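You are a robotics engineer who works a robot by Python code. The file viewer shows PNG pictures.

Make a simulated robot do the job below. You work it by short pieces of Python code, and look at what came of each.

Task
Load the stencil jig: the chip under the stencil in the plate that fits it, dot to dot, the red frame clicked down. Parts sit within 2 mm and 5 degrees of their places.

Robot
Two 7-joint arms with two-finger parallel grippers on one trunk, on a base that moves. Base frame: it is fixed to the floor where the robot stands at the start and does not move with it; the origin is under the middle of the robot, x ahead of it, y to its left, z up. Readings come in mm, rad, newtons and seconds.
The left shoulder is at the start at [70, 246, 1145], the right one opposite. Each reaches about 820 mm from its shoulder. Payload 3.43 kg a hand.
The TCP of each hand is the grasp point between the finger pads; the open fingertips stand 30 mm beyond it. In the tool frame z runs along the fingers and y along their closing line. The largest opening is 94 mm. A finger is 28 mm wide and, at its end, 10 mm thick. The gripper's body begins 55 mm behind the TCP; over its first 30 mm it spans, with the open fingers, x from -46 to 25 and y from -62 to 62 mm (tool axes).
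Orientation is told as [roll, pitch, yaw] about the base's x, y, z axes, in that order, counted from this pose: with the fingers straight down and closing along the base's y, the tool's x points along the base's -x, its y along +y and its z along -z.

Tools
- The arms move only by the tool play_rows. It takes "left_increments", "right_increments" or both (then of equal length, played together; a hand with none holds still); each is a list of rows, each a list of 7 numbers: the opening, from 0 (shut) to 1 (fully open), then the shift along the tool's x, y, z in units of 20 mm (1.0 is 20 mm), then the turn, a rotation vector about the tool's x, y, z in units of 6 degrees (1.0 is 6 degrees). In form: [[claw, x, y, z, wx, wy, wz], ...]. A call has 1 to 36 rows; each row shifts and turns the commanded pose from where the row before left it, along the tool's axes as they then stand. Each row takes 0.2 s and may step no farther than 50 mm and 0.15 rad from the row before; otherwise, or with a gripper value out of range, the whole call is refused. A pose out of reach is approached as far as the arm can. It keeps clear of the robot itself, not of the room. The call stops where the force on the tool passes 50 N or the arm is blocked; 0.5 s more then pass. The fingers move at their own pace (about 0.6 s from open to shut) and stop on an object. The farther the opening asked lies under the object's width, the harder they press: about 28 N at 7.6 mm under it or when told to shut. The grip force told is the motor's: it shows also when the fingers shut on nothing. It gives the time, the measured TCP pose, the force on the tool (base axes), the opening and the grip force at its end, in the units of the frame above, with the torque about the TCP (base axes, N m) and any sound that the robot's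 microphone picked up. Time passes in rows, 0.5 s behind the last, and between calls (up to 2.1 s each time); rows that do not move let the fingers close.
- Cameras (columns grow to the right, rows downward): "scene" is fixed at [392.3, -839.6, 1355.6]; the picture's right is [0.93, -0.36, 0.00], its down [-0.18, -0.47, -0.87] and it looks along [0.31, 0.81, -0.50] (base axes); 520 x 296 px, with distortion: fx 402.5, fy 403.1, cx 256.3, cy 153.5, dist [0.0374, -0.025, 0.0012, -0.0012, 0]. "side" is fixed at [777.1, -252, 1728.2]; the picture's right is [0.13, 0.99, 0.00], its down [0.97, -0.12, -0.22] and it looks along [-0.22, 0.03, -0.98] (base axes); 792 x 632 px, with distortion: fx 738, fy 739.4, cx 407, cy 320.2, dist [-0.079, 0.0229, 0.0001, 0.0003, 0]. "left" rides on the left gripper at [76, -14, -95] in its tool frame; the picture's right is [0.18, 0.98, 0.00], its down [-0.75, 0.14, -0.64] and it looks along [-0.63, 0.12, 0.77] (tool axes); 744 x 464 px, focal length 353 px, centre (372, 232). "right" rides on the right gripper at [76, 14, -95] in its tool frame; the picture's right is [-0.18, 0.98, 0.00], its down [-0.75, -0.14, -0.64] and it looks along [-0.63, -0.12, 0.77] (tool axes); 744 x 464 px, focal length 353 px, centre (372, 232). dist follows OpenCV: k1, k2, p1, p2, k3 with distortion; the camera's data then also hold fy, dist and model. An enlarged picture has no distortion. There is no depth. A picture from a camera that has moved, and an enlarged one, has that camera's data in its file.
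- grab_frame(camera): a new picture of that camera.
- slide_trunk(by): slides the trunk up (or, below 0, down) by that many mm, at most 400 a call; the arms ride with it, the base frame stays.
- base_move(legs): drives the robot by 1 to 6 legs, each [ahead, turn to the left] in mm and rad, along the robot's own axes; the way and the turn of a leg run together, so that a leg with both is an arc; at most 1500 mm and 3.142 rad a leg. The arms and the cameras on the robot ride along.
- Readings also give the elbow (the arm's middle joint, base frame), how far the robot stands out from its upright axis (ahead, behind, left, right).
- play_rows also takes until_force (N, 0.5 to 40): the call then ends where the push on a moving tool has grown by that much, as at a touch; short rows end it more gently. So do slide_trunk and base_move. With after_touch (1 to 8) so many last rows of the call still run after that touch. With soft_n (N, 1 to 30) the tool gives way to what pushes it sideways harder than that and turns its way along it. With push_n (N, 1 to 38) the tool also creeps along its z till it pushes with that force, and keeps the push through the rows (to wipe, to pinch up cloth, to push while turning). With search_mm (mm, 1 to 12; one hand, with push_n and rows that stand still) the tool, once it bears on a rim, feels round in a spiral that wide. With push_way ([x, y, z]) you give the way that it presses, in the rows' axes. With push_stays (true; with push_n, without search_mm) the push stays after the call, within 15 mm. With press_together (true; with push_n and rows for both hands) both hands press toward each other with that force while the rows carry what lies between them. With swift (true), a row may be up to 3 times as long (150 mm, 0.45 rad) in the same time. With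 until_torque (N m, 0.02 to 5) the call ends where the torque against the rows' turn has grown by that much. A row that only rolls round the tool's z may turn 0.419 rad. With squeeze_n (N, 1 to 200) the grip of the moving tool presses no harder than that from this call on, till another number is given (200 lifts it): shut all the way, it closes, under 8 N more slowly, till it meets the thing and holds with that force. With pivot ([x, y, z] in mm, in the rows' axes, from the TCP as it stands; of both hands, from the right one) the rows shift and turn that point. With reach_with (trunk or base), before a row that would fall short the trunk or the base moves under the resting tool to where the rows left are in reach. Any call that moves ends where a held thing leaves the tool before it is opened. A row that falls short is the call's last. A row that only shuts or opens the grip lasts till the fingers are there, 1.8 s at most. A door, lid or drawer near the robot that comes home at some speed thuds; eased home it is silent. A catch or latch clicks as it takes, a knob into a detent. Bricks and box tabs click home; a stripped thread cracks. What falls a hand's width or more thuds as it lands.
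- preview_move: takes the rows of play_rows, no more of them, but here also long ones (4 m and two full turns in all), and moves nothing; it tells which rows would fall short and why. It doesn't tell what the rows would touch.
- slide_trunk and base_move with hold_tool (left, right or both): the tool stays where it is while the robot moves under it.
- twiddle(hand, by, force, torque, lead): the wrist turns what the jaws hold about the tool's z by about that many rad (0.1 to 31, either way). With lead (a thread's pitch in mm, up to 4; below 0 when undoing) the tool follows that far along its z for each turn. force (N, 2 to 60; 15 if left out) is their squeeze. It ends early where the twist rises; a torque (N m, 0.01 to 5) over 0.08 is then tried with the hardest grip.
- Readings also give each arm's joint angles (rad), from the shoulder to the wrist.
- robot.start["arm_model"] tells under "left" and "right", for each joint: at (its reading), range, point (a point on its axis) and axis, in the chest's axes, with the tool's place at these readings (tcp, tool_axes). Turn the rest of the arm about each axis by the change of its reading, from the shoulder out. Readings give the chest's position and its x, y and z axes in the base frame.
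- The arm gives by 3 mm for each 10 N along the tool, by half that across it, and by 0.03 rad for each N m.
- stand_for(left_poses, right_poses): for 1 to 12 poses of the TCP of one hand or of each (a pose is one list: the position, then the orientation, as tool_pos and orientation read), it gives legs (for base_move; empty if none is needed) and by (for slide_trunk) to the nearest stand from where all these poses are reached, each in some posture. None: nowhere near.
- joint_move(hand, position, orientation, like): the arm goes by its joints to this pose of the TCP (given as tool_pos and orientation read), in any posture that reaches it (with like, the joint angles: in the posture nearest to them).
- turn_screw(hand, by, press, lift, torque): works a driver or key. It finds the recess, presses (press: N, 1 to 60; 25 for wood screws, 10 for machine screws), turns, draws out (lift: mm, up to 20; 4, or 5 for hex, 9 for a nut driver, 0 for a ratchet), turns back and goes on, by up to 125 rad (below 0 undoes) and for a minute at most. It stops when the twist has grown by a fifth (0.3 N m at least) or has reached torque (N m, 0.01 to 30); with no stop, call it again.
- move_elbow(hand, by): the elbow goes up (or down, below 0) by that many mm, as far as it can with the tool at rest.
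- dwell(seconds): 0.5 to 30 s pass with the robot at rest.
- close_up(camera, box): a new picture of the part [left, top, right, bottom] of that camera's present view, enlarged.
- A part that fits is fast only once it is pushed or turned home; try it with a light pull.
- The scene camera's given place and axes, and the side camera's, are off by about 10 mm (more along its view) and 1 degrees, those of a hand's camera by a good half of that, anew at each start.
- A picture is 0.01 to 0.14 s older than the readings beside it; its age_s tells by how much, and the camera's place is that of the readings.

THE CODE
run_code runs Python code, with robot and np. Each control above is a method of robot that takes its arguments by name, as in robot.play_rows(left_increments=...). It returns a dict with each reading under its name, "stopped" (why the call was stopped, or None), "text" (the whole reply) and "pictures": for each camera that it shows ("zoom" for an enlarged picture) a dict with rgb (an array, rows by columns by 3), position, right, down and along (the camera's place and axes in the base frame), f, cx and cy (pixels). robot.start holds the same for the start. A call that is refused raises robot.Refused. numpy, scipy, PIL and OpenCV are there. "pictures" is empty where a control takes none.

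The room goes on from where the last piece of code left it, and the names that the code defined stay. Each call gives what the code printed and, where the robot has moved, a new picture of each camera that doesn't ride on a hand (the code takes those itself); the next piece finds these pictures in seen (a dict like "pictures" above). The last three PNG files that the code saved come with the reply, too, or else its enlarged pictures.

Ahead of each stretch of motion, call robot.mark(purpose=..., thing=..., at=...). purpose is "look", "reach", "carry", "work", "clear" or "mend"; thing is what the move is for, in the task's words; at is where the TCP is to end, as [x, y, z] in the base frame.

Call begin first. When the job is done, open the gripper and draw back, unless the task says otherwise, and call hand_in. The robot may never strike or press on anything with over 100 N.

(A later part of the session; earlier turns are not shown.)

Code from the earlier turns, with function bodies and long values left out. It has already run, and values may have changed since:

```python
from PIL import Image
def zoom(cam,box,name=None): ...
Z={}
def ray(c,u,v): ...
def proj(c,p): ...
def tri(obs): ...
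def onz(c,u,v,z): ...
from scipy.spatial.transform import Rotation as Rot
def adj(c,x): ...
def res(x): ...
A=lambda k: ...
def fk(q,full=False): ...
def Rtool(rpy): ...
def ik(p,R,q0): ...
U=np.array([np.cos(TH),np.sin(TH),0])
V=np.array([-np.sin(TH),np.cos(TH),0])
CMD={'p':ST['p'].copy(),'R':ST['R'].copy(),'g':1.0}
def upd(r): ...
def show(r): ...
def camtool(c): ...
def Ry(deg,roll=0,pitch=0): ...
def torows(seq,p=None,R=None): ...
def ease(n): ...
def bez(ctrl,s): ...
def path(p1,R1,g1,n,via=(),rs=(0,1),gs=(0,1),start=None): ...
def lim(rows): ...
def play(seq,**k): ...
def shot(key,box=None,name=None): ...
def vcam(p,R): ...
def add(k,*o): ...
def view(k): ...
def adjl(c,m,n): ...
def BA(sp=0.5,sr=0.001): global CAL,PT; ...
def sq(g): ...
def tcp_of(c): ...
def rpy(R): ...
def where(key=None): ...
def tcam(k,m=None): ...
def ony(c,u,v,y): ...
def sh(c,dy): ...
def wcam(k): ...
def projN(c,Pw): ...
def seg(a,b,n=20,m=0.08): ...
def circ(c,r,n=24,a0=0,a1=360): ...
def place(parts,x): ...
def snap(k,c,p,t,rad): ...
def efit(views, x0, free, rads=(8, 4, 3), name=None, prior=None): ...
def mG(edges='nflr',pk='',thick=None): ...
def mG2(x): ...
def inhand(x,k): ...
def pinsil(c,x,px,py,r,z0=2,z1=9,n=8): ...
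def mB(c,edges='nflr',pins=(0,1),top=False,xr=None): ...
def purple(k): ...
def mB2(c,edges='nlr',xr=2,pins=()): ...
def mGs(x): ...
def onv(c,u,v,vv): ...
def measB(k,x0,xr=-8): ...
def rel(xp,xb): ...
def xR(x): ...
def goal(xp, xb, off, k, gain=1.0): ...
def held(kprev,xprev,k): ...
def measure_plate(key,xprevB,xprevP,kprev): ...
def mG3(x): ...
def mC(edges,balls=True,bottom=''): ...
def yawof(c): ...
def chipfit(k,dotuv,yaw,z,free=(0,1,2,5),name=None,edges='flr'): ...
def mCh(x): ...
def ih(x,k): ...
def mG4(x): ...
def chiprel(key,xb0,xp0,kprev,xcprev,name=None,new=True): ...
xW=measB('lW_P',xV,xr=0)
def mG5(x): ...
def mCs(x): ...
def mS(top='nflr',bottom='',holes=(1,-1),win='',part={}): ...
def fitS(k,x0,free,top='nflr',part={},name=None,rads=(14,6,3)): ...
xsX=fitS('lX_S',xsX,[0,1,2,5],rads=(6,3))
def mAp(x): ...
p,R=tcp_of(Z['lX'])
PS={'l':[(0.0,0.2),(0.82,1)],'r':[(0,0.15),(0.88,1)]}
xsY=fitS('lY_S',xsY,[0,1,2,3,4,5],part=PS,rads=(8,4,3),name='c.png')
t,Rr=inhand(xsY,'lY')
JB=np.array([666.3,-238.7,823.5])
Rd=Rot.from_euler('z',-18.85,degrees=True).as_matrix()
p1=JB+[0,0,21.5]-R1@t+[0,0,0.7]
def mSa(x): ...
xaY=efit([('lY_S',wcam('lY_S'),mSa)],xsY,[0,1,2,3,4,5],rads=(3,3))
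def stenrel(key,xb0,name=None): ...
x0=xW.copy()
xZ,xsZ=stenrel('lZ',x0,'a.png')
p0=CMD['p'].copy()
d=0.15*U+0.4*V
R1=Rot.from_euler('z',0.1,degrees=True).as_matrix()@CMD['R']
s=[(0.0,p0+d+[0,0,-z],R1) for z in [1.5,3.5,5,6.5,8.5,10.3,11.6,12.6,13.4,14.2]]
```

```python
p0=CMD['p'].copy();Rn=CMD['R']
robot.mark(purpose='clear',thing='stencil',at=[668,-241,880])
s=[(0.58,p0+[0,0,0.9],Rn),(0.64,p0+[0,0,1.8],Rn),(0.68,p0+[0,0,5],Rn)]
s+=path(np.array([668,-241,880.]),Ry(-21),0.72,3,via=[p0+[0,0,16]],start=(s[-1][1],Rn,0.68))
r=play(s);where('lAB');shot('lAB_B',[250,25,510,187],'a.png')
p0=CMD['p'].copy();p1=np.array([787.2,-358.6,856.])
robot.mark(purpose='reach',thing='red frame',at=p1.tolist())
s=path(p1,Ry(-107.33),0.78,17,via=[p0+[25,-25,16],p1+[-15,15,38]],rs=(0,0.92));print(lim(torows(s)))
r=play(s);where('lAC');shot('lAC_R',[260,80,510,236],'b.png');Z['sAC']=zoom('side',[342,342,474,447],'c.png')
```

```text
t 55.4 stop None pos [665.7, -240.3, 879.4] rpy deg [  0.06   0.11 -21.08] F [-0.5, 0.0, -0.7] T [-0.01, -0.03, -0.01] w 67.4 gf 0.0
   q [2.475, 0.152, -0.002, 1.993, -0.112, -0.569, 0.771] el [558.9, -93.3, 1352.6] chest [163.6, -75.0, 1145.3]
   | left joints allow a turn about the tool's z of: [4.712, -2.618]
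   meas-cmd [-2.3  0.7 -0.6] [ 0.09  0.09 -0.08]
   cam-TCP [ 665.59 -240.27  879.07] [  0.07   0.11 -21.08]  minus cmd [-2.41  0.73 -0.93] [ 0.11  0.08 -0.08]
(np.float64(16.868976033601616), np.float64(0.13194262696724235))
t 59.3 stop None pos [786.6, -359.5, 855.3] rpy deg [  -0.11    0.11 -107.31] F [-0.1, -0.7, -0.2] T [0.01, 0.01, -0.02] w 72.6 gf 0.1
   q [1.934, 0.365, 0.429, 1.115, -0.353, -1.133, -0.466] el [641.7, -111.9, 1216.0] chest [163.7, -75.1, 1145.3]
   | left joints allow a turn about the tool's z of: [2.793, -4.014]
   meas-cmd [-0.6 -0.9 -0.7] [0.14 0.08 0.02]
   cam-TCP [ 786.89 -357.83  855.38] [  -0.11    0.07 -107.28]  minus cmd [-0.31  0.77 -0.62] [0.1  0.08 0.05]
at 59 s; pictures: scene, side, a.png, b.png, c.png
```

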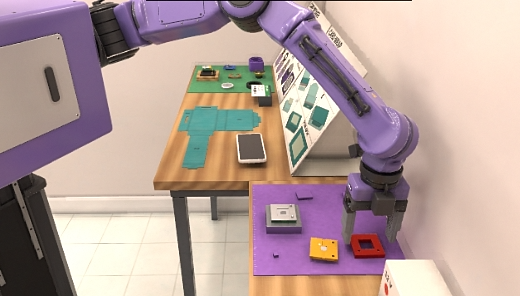

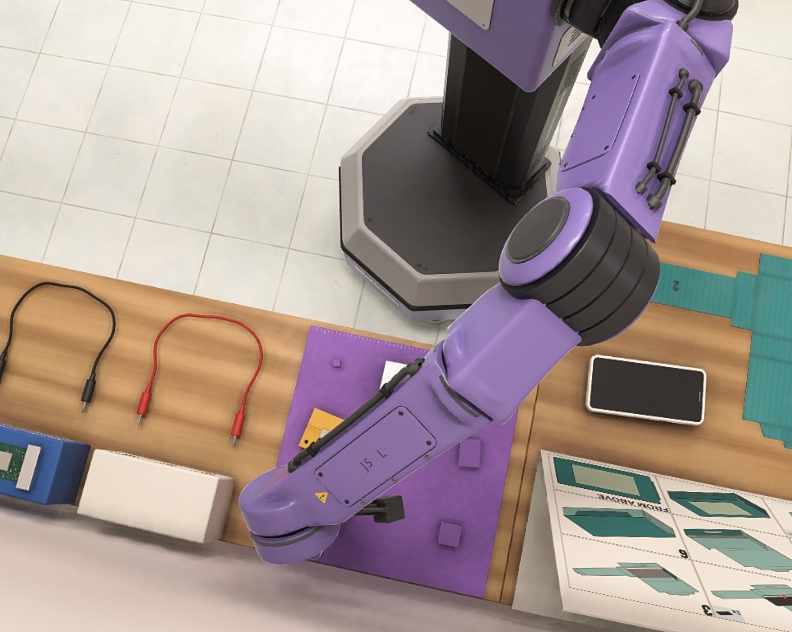

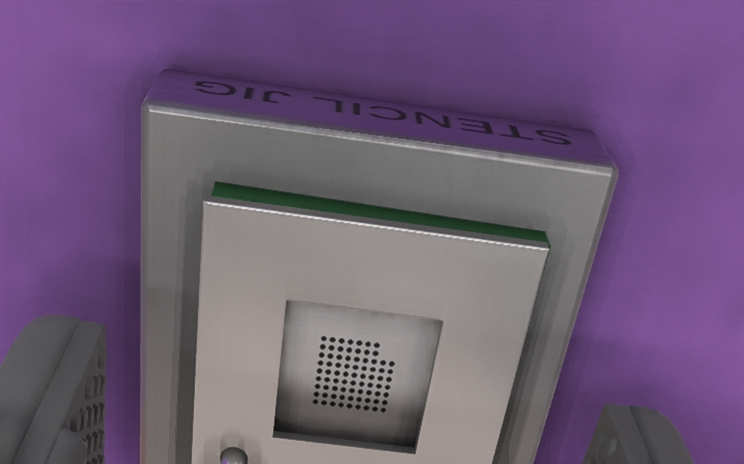

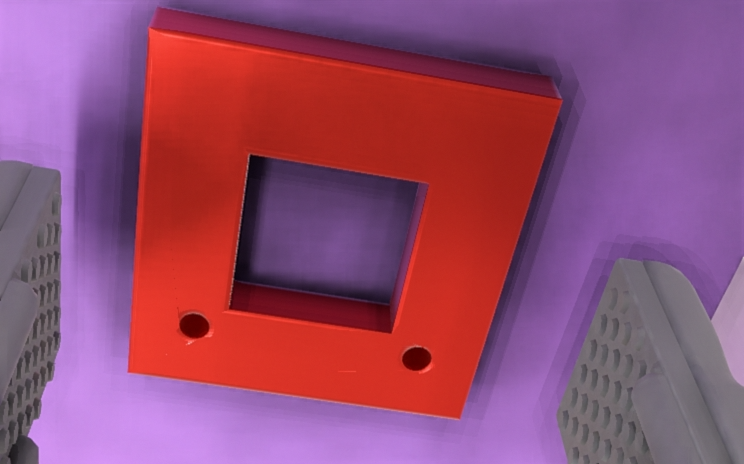

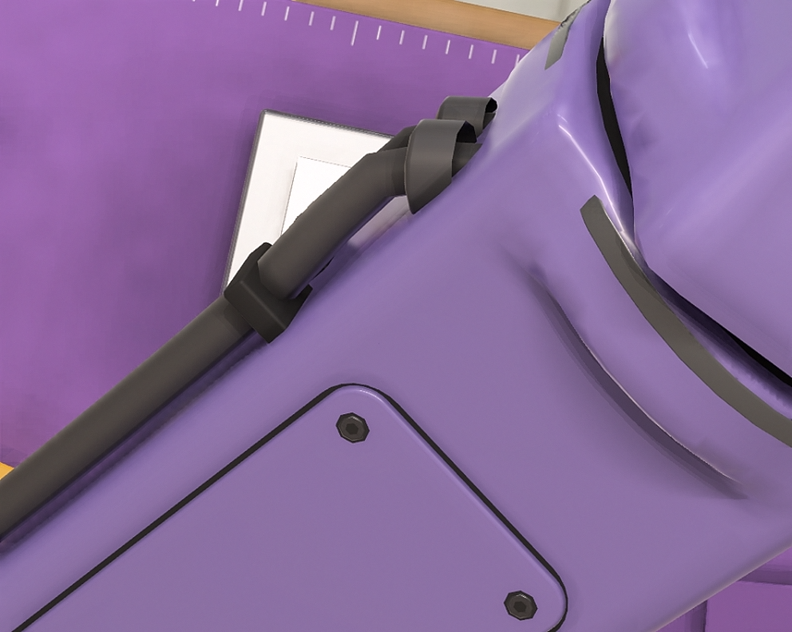

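```python
Z['cAC']=zoom('scene',[244,192,330,241],'b.png')
# red frame: holes toward +x; x[6] half, x[7] thickness, x[8],x[9] hole, x[10] hole r, x[11] window half
def mR(sides=(0,1),win=True):
    def m(x):
        h,th,hx,hy,hr,w=x[6:12];o=[circ([hx,hy,0],hr),circ([hx,-hy,0],hr),seg([h,-h,0],[h,h,0],24),seg([-h,-h,-th],[-h,h,-th],24)]
        if sides==(0,1): o+=[seg([-h,h,0],[h,h,0],24),seg([-h,-h,0],[h,-h,0],24)]
        else: o+=[seg([-h,h,0],[-14,h,0],10),seg([-h,-h,0],[-17,-h,0],8),seg([17,h,0],[h,h,0],8),seg([20,-h,0],[h,-h,0],6)]
        if win:o.append(seg([-w,-w,0],[-w,w,0],16))
        return o
    return m
cS=adj(Z['s4'],CAL['X'][0])
r0=[787.24,-358.62,809.31,0,0,-107.33,28,8.3,17,18,2.3,13]
xr=efit([('s4',cS,mS(win='nflr'))],r0,[0,1,5,6,8,9,10,11],rads=(6,3,2))
x0=xr.copy();x0[:3]=[787.2,-358,811.8]
xrA=efit([('lAC_R',wcam('lAC_R'),mR())],x0,[0,1,2,5],rads=(14,7,4))
xrA=efit([('lAC_R',wcam('lAC_R'),mR())],xrA,[0,1,2,5,7,10],rads=(5,3),name='a.png');ih(xrA,'lAC')
```

```text
fit [ 787.35 -359.01  809.31    0.      0.   -107.23   28.01    8.3    17.     18.06    2.41   13.13] med|res| px 0.24 n 176
   fit [ 785.99 -358.09  811.81    0.      0.   -107.33   28.01    8.3    17.     18.06    2.41   13.13] med|res| px 0.5 n 160
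   fit [ 785.96 -358.17  811.77    0.      0.   -107.34   28.01    8.55   17.     18.06    2.31   13.13] med|res| px 0.27 n 160
   in hand [-0.66 -0.7  43.61] [ 0.11 -0.07 -0.06]
at 59 s; pictures: b.png, a.png
```

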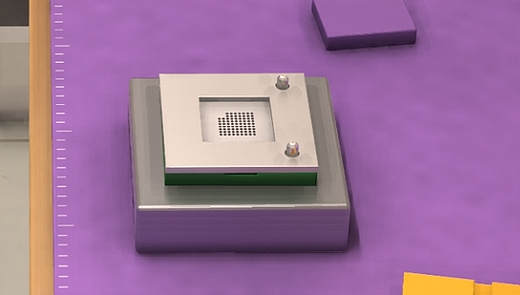

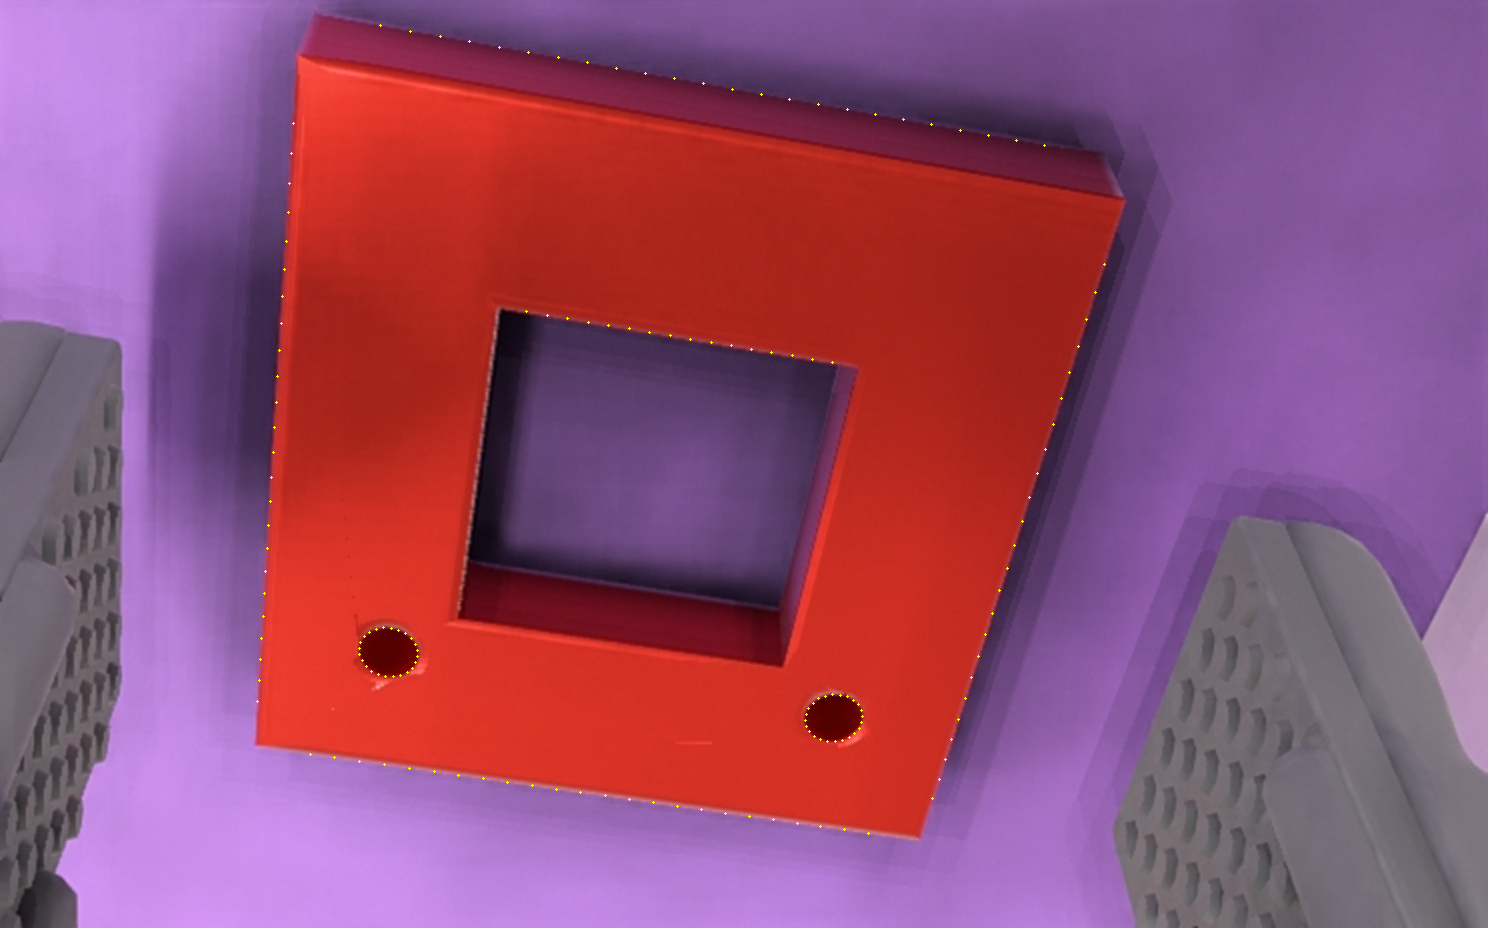

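```python
p,R=tcp_of(Z['lAC']);p1=CMD['p']+R@np.array([-0.5,-0.5,0])+[0,0,-21.0];R1=CMD['R']
robot.mark(purpose='reach',thing='red frame',at=[786.3,-358.3,834.3])
s=path(p1,R1,0.68,5)+[(0.68,p1,R1),(0.0,p1,R1),(0.0,p1,R1)]
r=play(s,squeeze_n=200);where('lAD');shot('lAD_R',[250,100,505,259]);zoom('scene',[325,218,411,267],'b.png')
xrD=efit([('lAD_R',wcam('lAD_R'),mR(sides=2))],xrA,[0,1,2,5],rads=(20,10,4));xrD=efit([('lAD_R',wcam('lAD_R'),mR(sides=2))],xrD,[0,1,2,3,4,5],rads=(8,4,3),name='a.png');ih(xrD,'lAD')
```

```text
t 61.5 stop None pos [786.5, -357.5, 834.2] rpy deg [  -0.23    0.17 -107.2 ] F [-0.1, 0.0, 0.5] T [0.0, 0.03, -0.02] w 55.0 gf 28.4
   q [1.874, 0.368, 0.454, 1.086, -0.387, -1.11, -0.468] el [640.4, -113.0, 1200.6] chest [164.2, -75.2, 1146.4]
   | left joints allow a turn about the tool's z of: [2.793, -4.014]
   meas-cmd [-0.07  1.43 -0.8 ] [0.23 0.17 0.13]
   cam-TCP [ 787.51 -357.93  834.33] [  -0.22    0.16 -107.24]  minus cmd [ 0.94  1.   -0.67] [0.22 0.16 0.09]
   fit [ 787.12 -359.35  812.07    0.      0.   -107.38   28.01    8.55   17.     18.06    2.31   13.13] med|res| px 0.27 n 144
   fit [ 787.12 -359.27  812.24    0.05    0.76 -107.3    28.01    8.55   17.     18.06    2.31   13.13] med|res| px 0.27 n 144
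   in hand [-1.46  0.11 22.08] [ 0.26  0.59 -0.06]
at 62 s; pictures: scene, side, b.png, a.png
```

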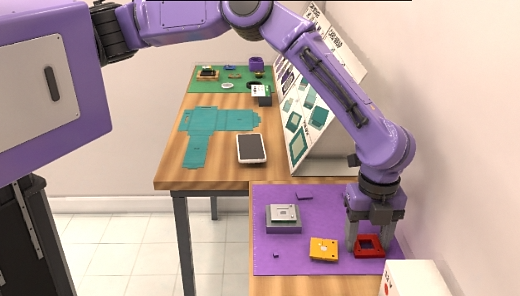

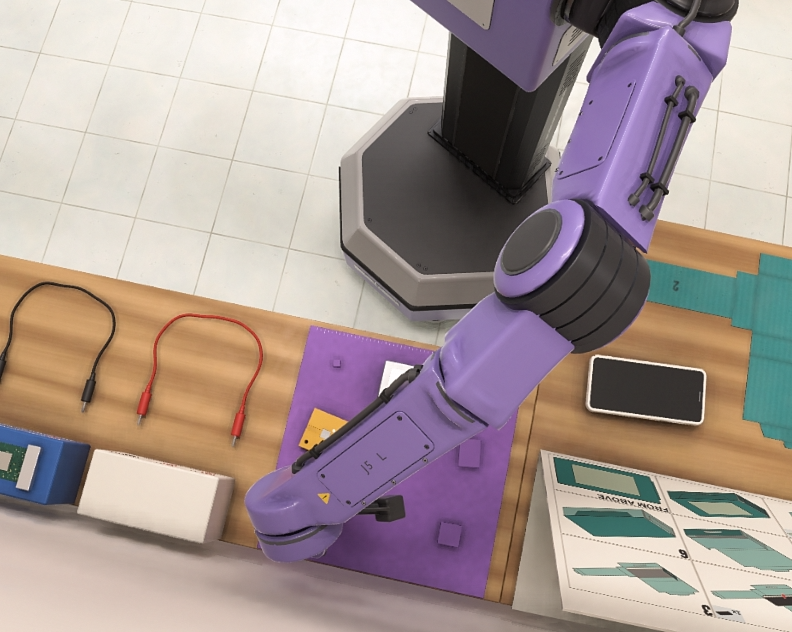

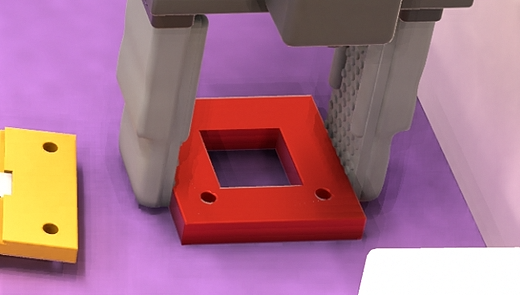

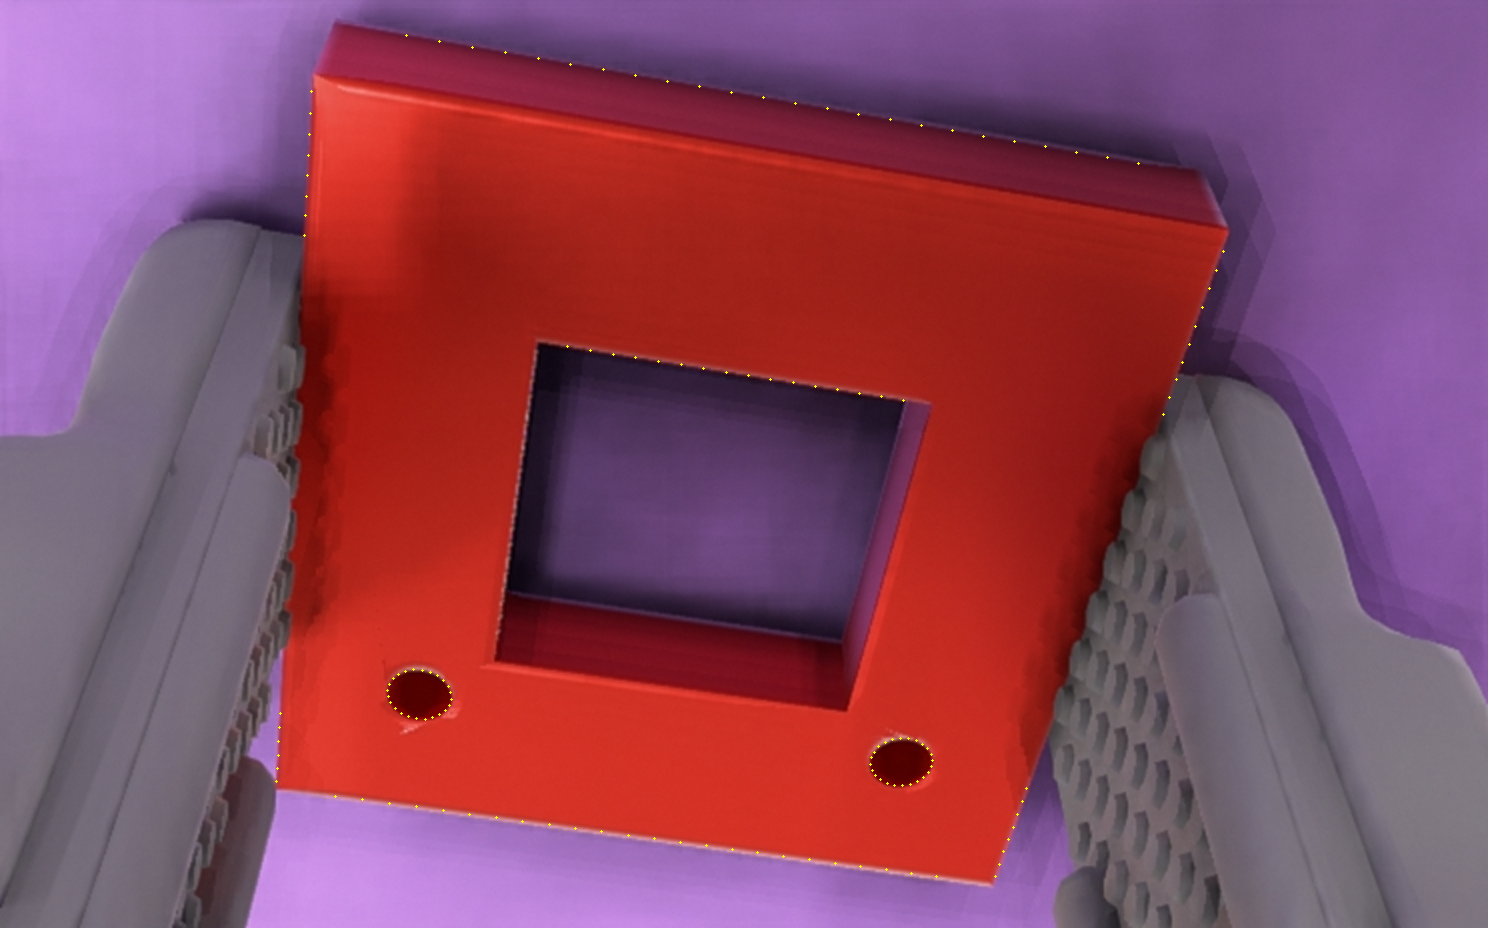

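```python
x6=efit([('lAC_R',wcam('lAC_R'),mR(sides=2))],xrA,[0,1,2,3,4,5],rads=(4,3))
t,Rr=inhand(xrD,'lAD');R1=Ry(-18.75,roll=-0.15,pitch=-0.15)
p1=JB+[0,0,27.5]-R1@t+[0,0,0.7];p0=CMD['p'].copy();print(p1,rpy(R1))
robot.mark(purpose='carry',thing='red frame',at=p1.round(1).tolist())
s=path(p1,R1,0.0,19,via=[p0+[0,0,40],p0+[-15,12,66],p1+[16,-16,16]],rs=(0.1,0.95));print(lim(torows(s)));print(np.array([np.r_[(q[1]-JB)@np.c_[U,V],q[1][2]-31] for q in s]).round(1)[::2])
r=play(s)
def framerel(key,xb0,name=None):
    where(key);shot(key+'_R',[250,100,505,259]);shot(key+'_B',[250,40,500,196])
    xb_=measB(key+'_B',xb0,xr=-14)
    xr_=efit([(key+'_R',wcam(key+'_R'),mR(sides=2))],held('lAD',xrD,key),[0,1,2,3,4,5],rads=(6,3,3),name=name);ih(xr_,key)
    print('FRAME over jig',[a.round(2) for a in rel(xr_,xb_)]);return xb_,xr_
x0=xW.copy();x0[:3]=JB
xAE,xrE=framerel('lAE',x0,'a.png');Image.fromarray(Z['lAE_B']['rgb']).save('b.png');Z['cAE']=zoom('scene',[244,185,330,234],'c.png')
```

```text
fit [ 785.97 -358.17  811.85   -0.08    0.69 -107.35   28.01    8.55   17.     18.06    2.31   13.13] med|res| px 0.26 n 144
[ 664.85018702 -238.26233809  873.77795503] [ -0.15  -0.15 -18.75]
(np.float64(18.814515375037487), np.float64(0.13113394114264926))
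[[152.3 -75.6 807.6]
 [151.1 -75.1 818.3]
 [146.1 -72.9 831.6]
 [133.2 -66.9 844.4]
 [109.9 -55.6 853.5]
 [ 78.2 -40.  857. ]
 [ 45.4 -23.6 855.4]
 [ 19.5 -10.6 850.9]
 [  4.5  -3.  846.2]
 [ -1.5  -0.  842.8]]
t 65.8 stop None pos [665.8, -238.2, 872.3] rpy deg [ -0.29  -0.29 -18.96] F [-0.1, 0.6, -0.8] T [0.04, 0.02, 0.0] w 55.0 gf 28.1
   q [2.459, 0.145, -0.009, 2.004, -0.112, -0.527, 0.787] el [559.8, -93.8, 1347.5] chest [164.3, -75.2, 1146.7]
   | left joints allow a turn about the tool's z of: [4.712, -2.618]
   meas-cmd [ 0.95  0.06 -1.48] [-0.17 -0.09 -0.22]
   cam-TCP [ 664.09 -237.7   872.71] [ -0.23  -0.2  -18.96]  minus cmd [-0.76  0.57 -1.07] [-0.09 -0.02 -0.21]
   fit [ 665.24 -238.73  823.5     0.      0.    -18.83   35.      1.2    17.    -18.     17.     18.      2.     33.8 ] med|res| px 0.02 n 67
   fit [ 665.24 -238.74  823.48    0.      0.    -18.83   35.      1.2    17.    -18.     17.     18.      2.     33.8 ] med|res| px 0.04 n 67
   fit [ 665.57 -238.18  850.49   -0.04    0.16  -19.     28.01    8.55   17.     18.06    2.31   13.13] med|res| px 0.51 n 144
   in hand [-1.47  0.11 22.22] [ 0.19  0.36 -0.04]
FRAME over jig [array([ 0.13,  0.64, 27.01]), array([-0.04,  0.16, -0.17])]
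at 66 s; pictures: scene, side, a.png, b.png, c.png
```

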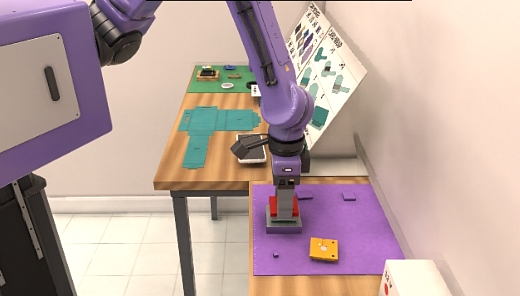

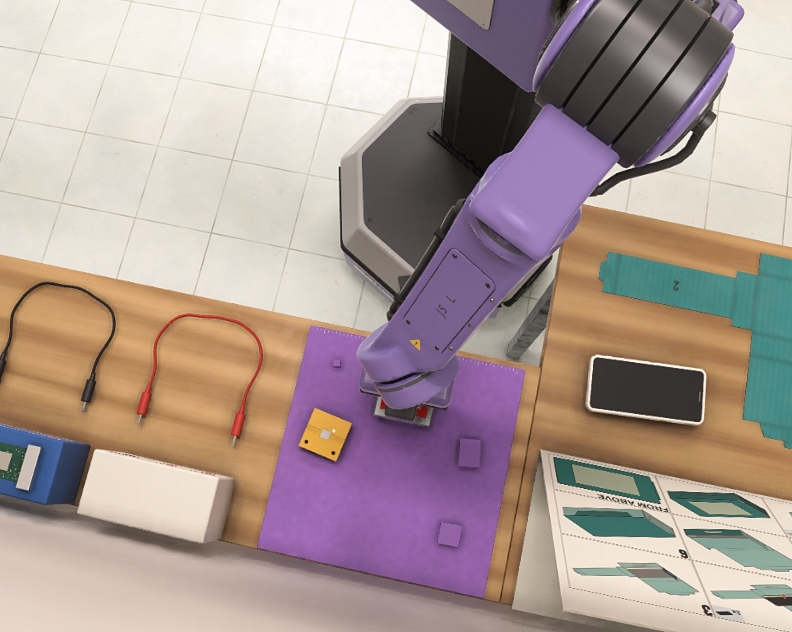

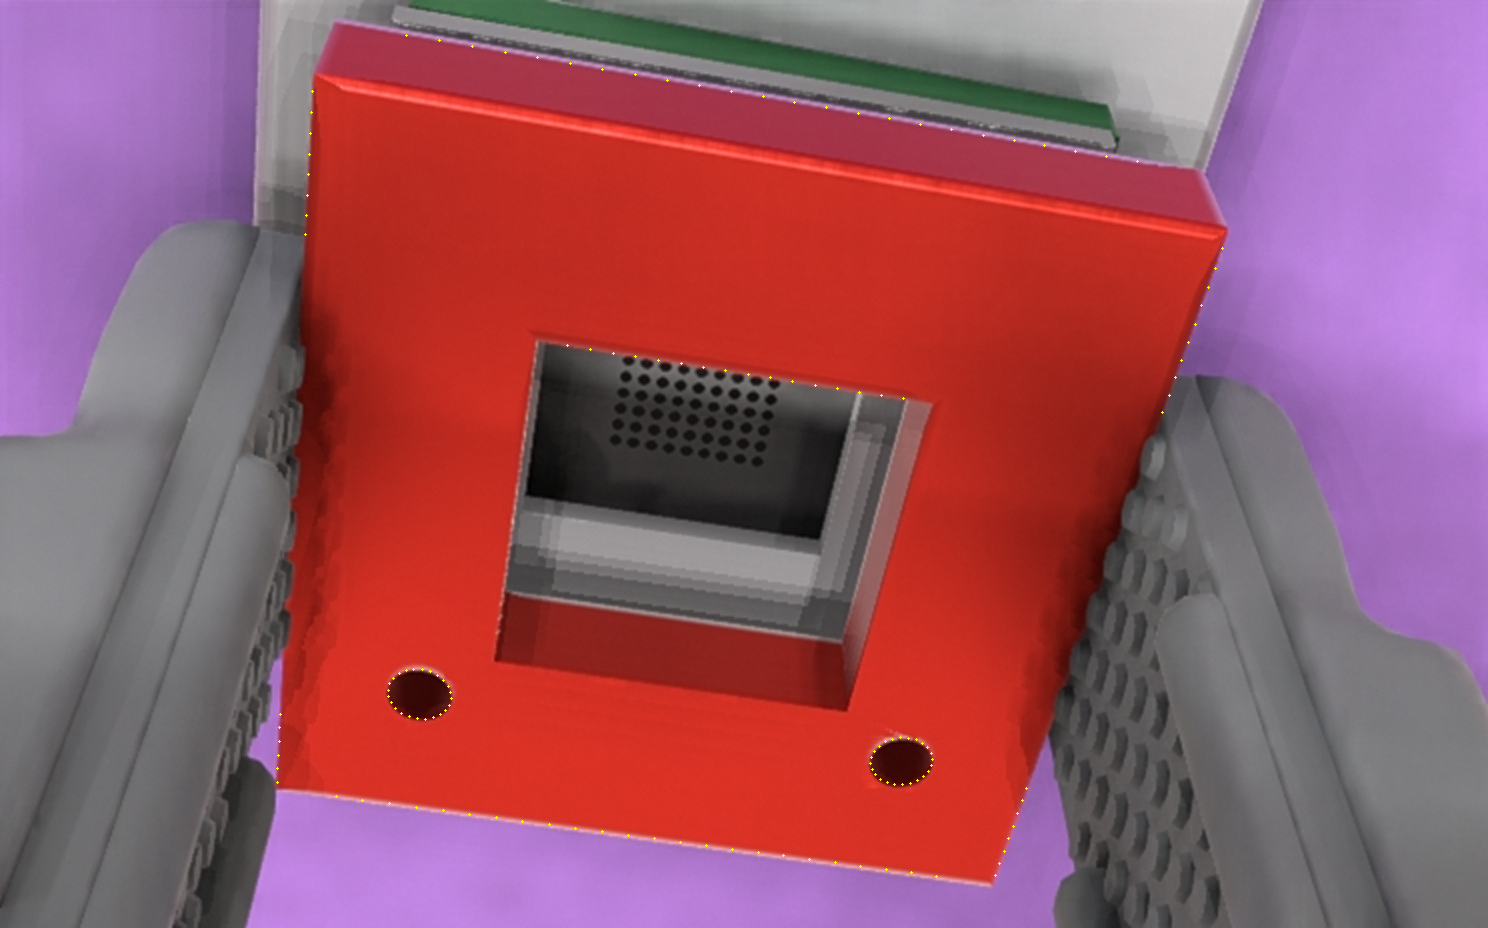

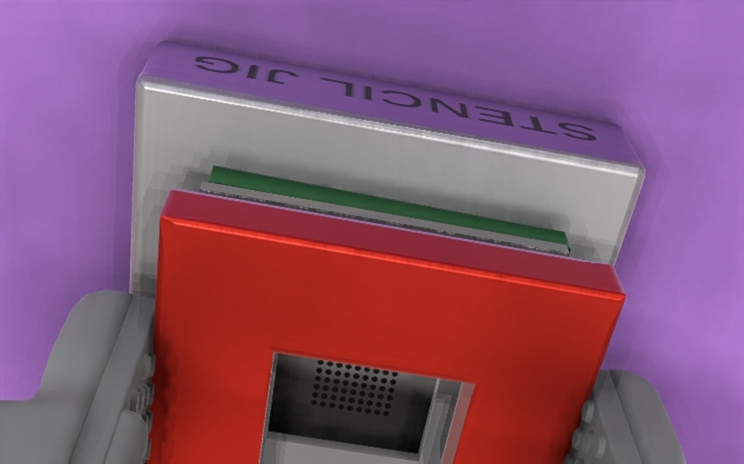

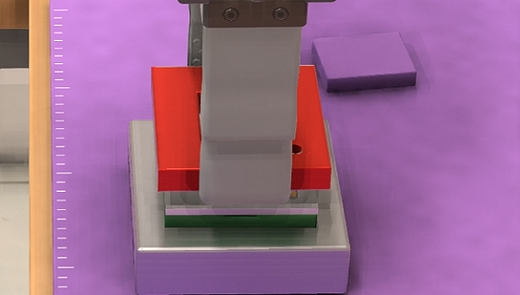

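```python
p0=CMD['p'].copy();d=-0.05*U-0.4*V;R1=Rot.from_rotvec(np.radians(0.25*V+0.05*U+[0,0,0.1])).as_matrix()@CMD['R']
robot.mark(purpose='carry',thing='red frame',at=[665,-238.6,863.3])
s=[(0.0,p0+d+[0,0,-z],R1) for z in [1.5,3.3,4.8,6.1,7.4,8.5,9.5,10.4,11.2,12]]
r=play(s,until_force=6)
xAF,xrF=framerel('lAF',xAE,'a.png');Z['cAF']=zoom('scene',[244,185,330,234],'c.png')
```

```text
t 68.0 stop None pos [664.9, -237.6, 862.4] rpy deg [ -0.23   0.06 -18.74] F [2.2, 0.4, 2.8] T [0.01, 0.03, -0.04] w 55.0 gf 28.3
   q [2.428, 0.145, -0.007, 1.99, -0.112, -0.513, 0.785] el [565.5, -98.7, 1345.7] chest [164.7, -75.0, 1146.7]
   | left joints allow a turn about the tool's z of: [4.712, -2.793]
   | heard: snap
   meas-cmd [0.22 1.03 0.62] [-0.14  0.   -0.09]
   cam-TCP [ 664.73 -239.2   862.49] [ -0.2    0.12 -18.76]  minus cmd [ 0.06 -0.58  0.71] [-0.08  0.05 -0.11]
   fit [ 665.48 -239.69  823.48    0.      0.    -18.9    35.      1.2    17.    -18.     17.     18.      2.     33.8 ] med|res| px 0.35 n 64
   fit [ 665.85 -239.51  822.53    0.      0.    -18.89   35.      1.2    17.    -18.     17.     18.      2.     33.8 ] med|res| px 0.07 n 65
   fit [ 665.79 -239.49  840.64   -0.31    0.64  -18.89   28.01    8.55   17.     18.06    2.31   13.13] med|res| px 0.69 n 144
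   in hand [-1.14  0.15 21.85] [-0.12  0.51 -0.13]
FRAME over jig [array([-0.07,  0.01, 18.11]), array([-0.31,  0.64, -0.  ])]
at 68 s; pictures: scene, side, a.png, c.png
```

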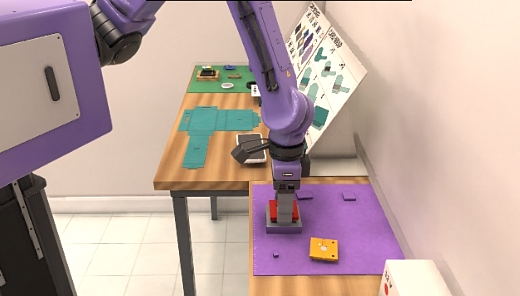

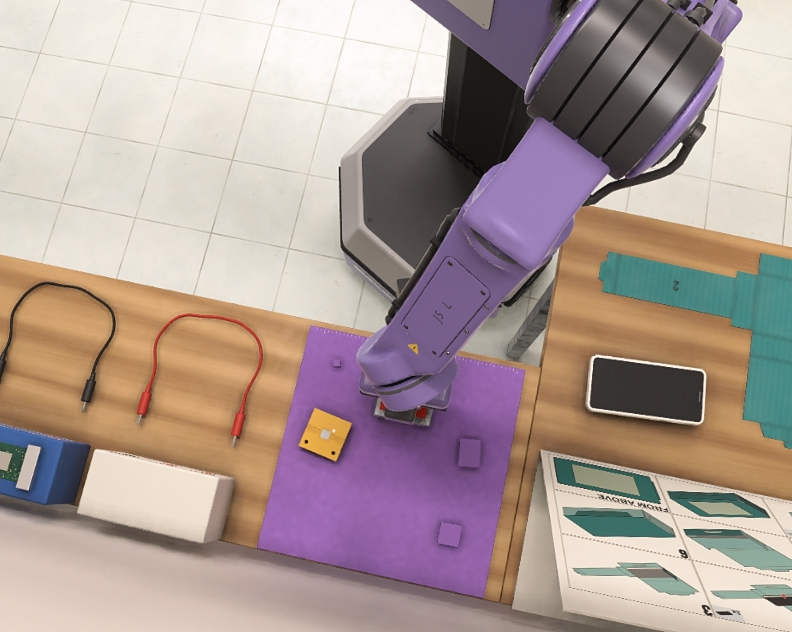

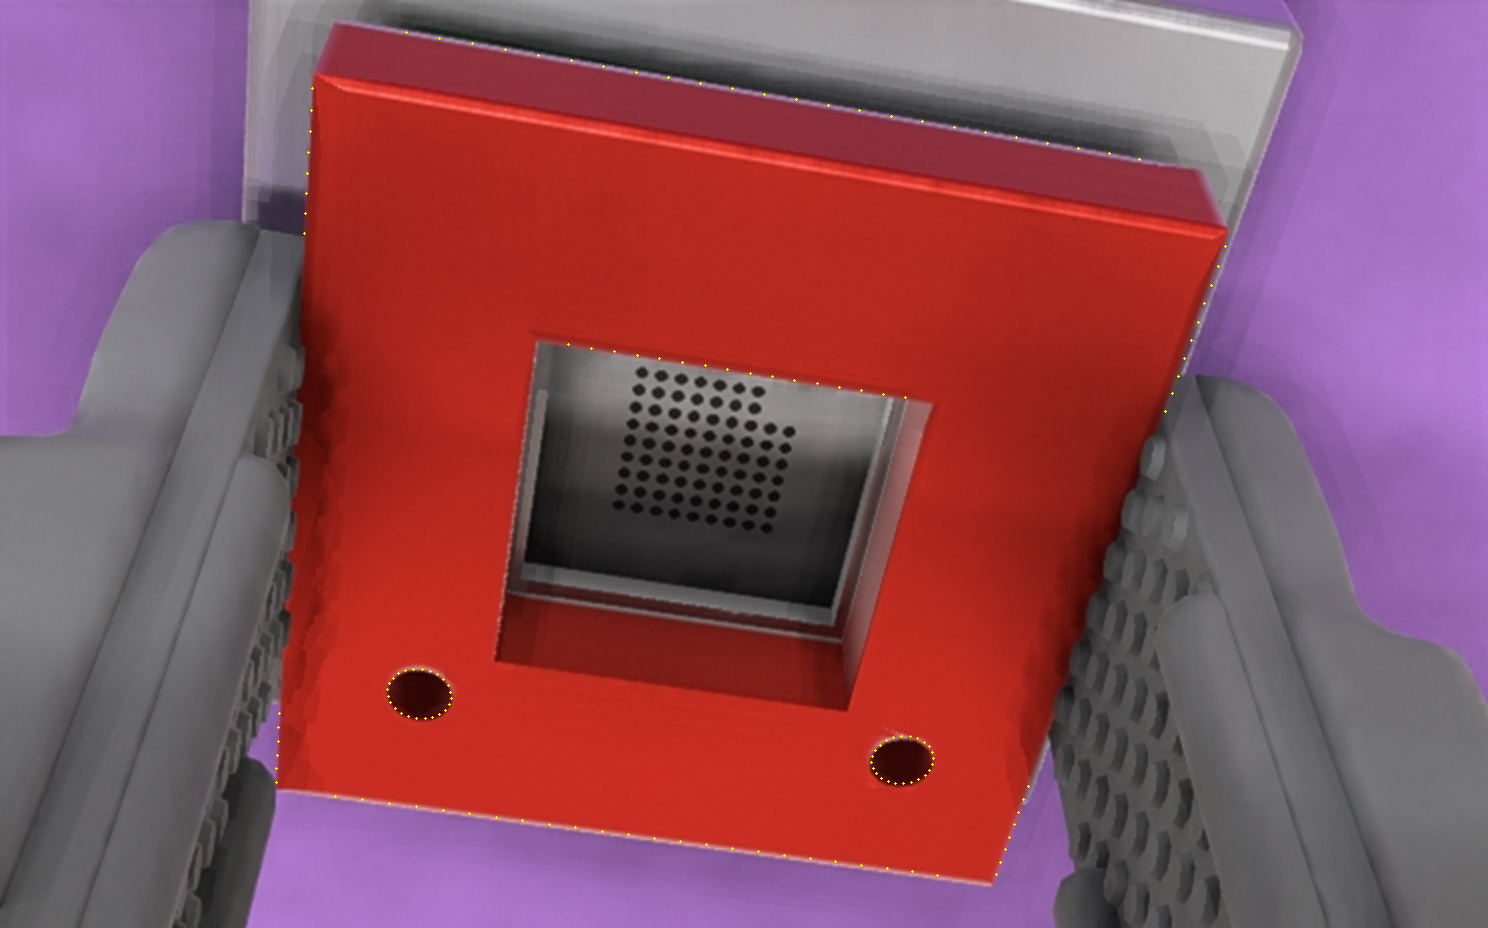

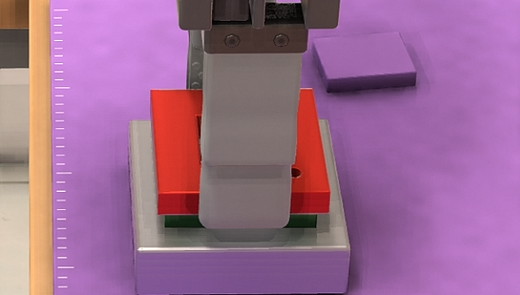

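```python
pS=CMD['p'].copy();Rn=CMD['R']
robot.mark(purpose='work',thing='red frame',at=[665,-238.5,862])
r=play([(0.0,pS+[0,0,-z],Rn) for z in [1.4,2.8,2.8,2.8,2.8]])
xAG,xrG=framerel('lAG',xAF)
r=play([(0.0,pS+[0,0,z],Rn) for z in [-1,0.6,1.4,1.9,1.9,1.9,1.9,1.9]])
xAH,xrH=framerel('lAH',xAG);Z['cAH']=zoom('scene',[244,185,330,234],'c.png');Image.fromarray(Z['lAH_R']['rgb']).save('a.png')
```

```text
t 69.1 stop None pos [664.9, -237.6, 862.4] rpy deg [ -0.23  -0.06 -18.74] F [3.8, 0.5, 11.0] T [0.05, 0.08, -0.05] w 55.0 gf 27.5
   q [2.424, 0.147, -0.007, 1.984, -0.11, -0.513, 0.784] el [567.2, -100.7, 1341.2] chest [164.0, -75.5, 1146.0]
   | left joints allow a turn about the tool's z of: [4.712, -2.793]
   meas-cmd [0.22 1.03 3.42] [-0.17 -0.11 -0.09]
   cam-TCP [ 664.66 -239.21  862.51] [ -0.2    0.11 -18.76]  minus cmd [-0.01 -0.59  3.53] [-0.09  0.04 -0.11]
   fit [ 665.79 -239.53  822.53    0.      0.    -18.87   35.      1.2    17.    -18.     17.     18.      2.     33.8 ] med|res| px 0.18 n 65
   fit [ 665.77 -239.52  822.59    0.      0.    -18.87   35.      1.2    17.    -18.     17.     18.      2.     33.8 ] med|res| px 0.07 n 65
   fit [ 665.73 -239.49  840.65   -0.32    0.62  -18.89   28.01    8.55   17.     18.06    2.31   13.13] med|res| px 0.72 n 144
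   in hand [-1.13  0.15 21.86] [-0.12  0.52 -0.13]
FRAME over jig [array([-0.05,  0.02, 18.06]), array([-0.32,  0.62, -0.02])]
t 70.8 stop None pos [664.9, -237.6, 862.4] rpy deg [ -0.23   0.06 -18.74] F [2.5, -0.3, 1.0] T [-0.07, -0.04, -0.02] w 55.0 gf 28.4
   q [2.428, 0.145, -0.007, 1.99, -0.11, -0.511, 0.784] el [563.4, -98.8, 1346.6] chest [164.0, -75.6, 1145.5]
   | left joints allow a turn about the tool's z of: [4.712, -2.793]
   meas-cmd [ 0.22  1.03 -1.28] [-0.14  0.   -0.09]
   cam-TCP [ 664.74 -239.19  862.49] [ -0.19   0.12 -18.75]  minus cmd [ 0.07 -0.56 -1.19] [-0.08  0.05 -0.1 ]
   fit [ 665.82 -239.51  822.59    0.      0.    -18.91   35.      1.2    17.    -18.     17.     18.      2.     33.8 ] med|res| px 0.02 n 65
   fit [ 665.84 -239.5   822.54    0.      0.    -18.89   35.      1.2    17.    -18.     17.     18.      2.     33.8 ] med|res| px 0.05 n 65
   fit [ 665.79 -239.47  840.65   -0.31    0.65  -18.88   28.01    8.55   17.     18.06    2.31   13.13] med|res| px 0.69 n 144
   in hand [-1.13  0.15 21.84] [-0.12  0.53 -0.12]
FRAME over jig [array([-0.06,  0.02, 18.11]), array([-0.31,  0.65,  0.01])]
at 71 s; pictures: scene, side, c.png, a.png
```

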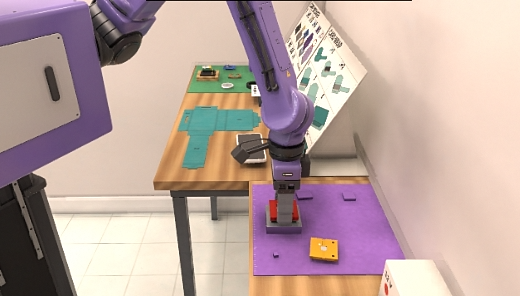

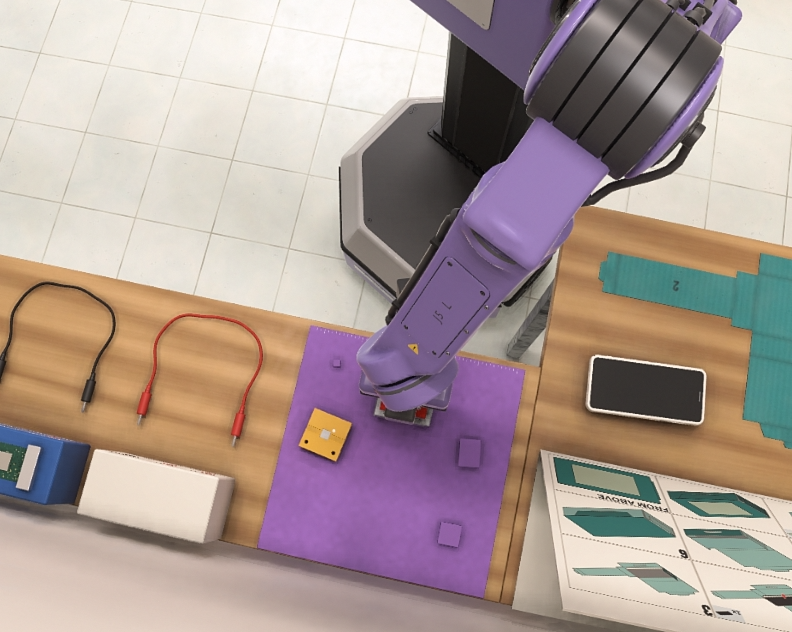

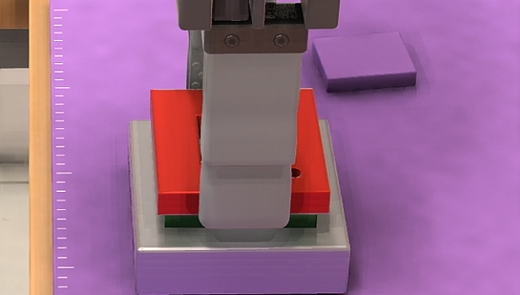

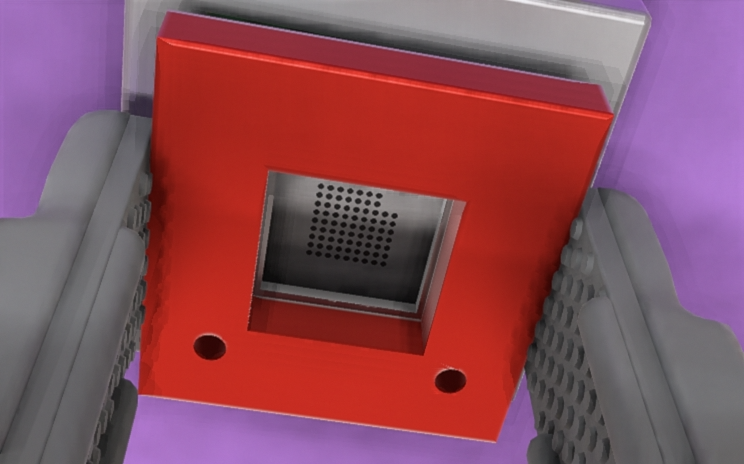

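```python
r=play([(0.0,pS+[0,0,z],Rn) for z in [2.6,3.2,3.2,3.2,3.2,3.2]])
xAI,xrI=framerel('lAI',xAH);Z['cAI']=zoom('scene',[244,185,330,234],'c.png')
```

```text
t 72.1 stop None pos [664.9, -237.6, 862.4] rpy deg [ -0.23   0.06 -18.74] F [2.3, -2.8, -2.6] T [-0.1, -0.02, -0.01] w 55.0 gf 28.0
   q [2.429, 0.145, -0.009, 1.991, -0.11, -0.51, 0.782] el [563.4, -98.8, 1346.6] chest [164.1, -76.0, 1145.5]
   | left joints allow a turn about the tool's z of: [4.712, -2.793]
   meas-cmd [ 0.22  1.03 -2.58] [-0.14  0.   -0.09]
   cam-TCP [ 664.73 -239.12  862.48] [ -0.21   0.13 -18.76]  minus cmd [ 0.05 -0.49 -2.5 ] [-0.09  0.06 -0.11]
   fit [ 665.81 -239.46  822.54    0.      0.    -18.9    35.      1.2    17.    -18.     17.     18.      2.     33.8 ] med|res| px 0.03 n 65
   fit [ 665.81 -239.46  822.53    0.      0.    -18.9    35.      1.2    17.    -18.     17.     18.      2.     33.8 ] med|res| px 0.04 n 65
   fit [ 665.74 -239.41  840.67   -0.35    0.67  -18.9    28.01    8.55   17.     18.06    2.31   13.13] med|res| px 0.7 n 144
   in hand [-1.1   0.13 21.81] [-0.15  0.54 -0.14]
FRAME over jig [array([-0.08,  0.02, 18.14]), array([-0.35,  0.67, -0.01])]
at 72 s; pictures: scene, side, c.png
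```

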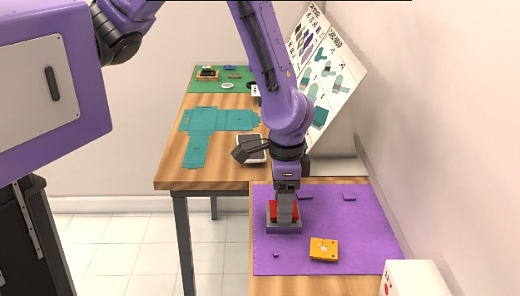

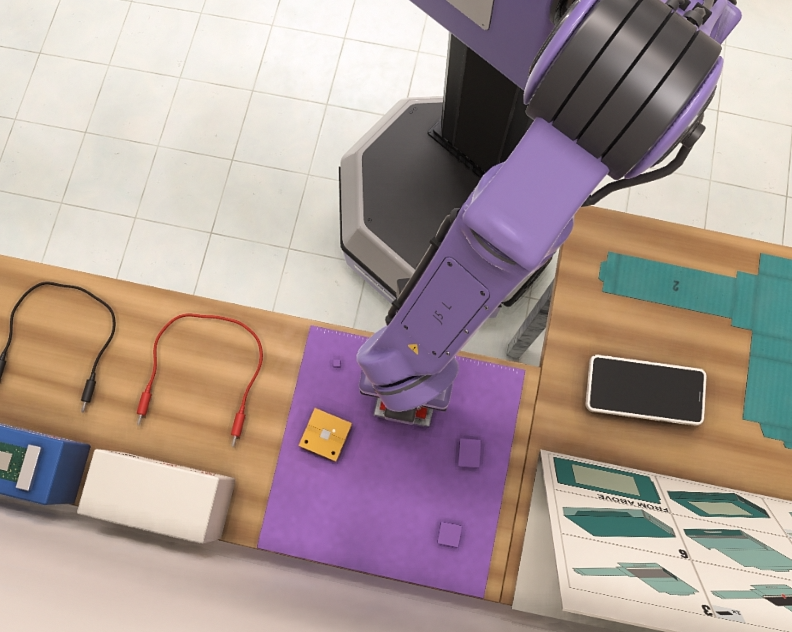

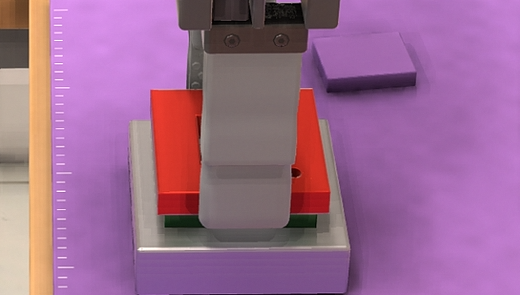

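```python
p1=np.array([598,-216,965.])
robot.mark(purpose='clear',thing='red frame',at=p1.tolist())
s=[(0.0,pS+[0,0,1.9],Rn),(0.68,pS+[0,0,1.6],Rn),(0.78,pS+[0,0,1.6],Rn)]
s+=path(p1,Ry(-18.8),1.0,9,via=[pS+[0,0,70]],gs=(0,0.5),start=(s[-1][1],Rn,0.78))
print(lim(torows(s)));print(robot.preview_move(left_increments=torows(s))['text'])
r=play(s)
Z['sEnd']=zoom('side',[342,342,474,447],'a.png');Z['cEnd']=zoom('scene',[244,188,330,237],'b.png');where('lEnd');shot('lEnd_J',[310,110,450,197],'c.png')
```

```text
(np.float64(18.762212599307695), np.float64(0.0005468474238352221))
every row is in reach
t 75.4 stop None pos [597.5, -216.2, 963.1] rpy deg [ -0.29  -0.06 -18.85] F [-0.8, -0.2, 0.0] T [0.02, -0.03, 0.02] w 94.1 gf 0.0
   q [2.862, 0.096, 0.059, 2.278, -0.014, -0.688, 0.902] el [485.5, -32.2, 1412.7] chest [163.8, -75.2, 1145.1]
   | left joints allow a turn about the tool's z of: [5.061, -1.92]
   meas-cmd [-0.5 -0.2 -1.9] [-0.29  0.04 -0.05]
   cam-TCP [ 597.28 -215.24  963.67] [ -0.19  -0.09 -18.71]  minus cmd [-0.72  0.76 -1.33] [-0.2  -0.02  0.09]
at 75 s; pictures: scene, side, a.png, b.png, c.png
```

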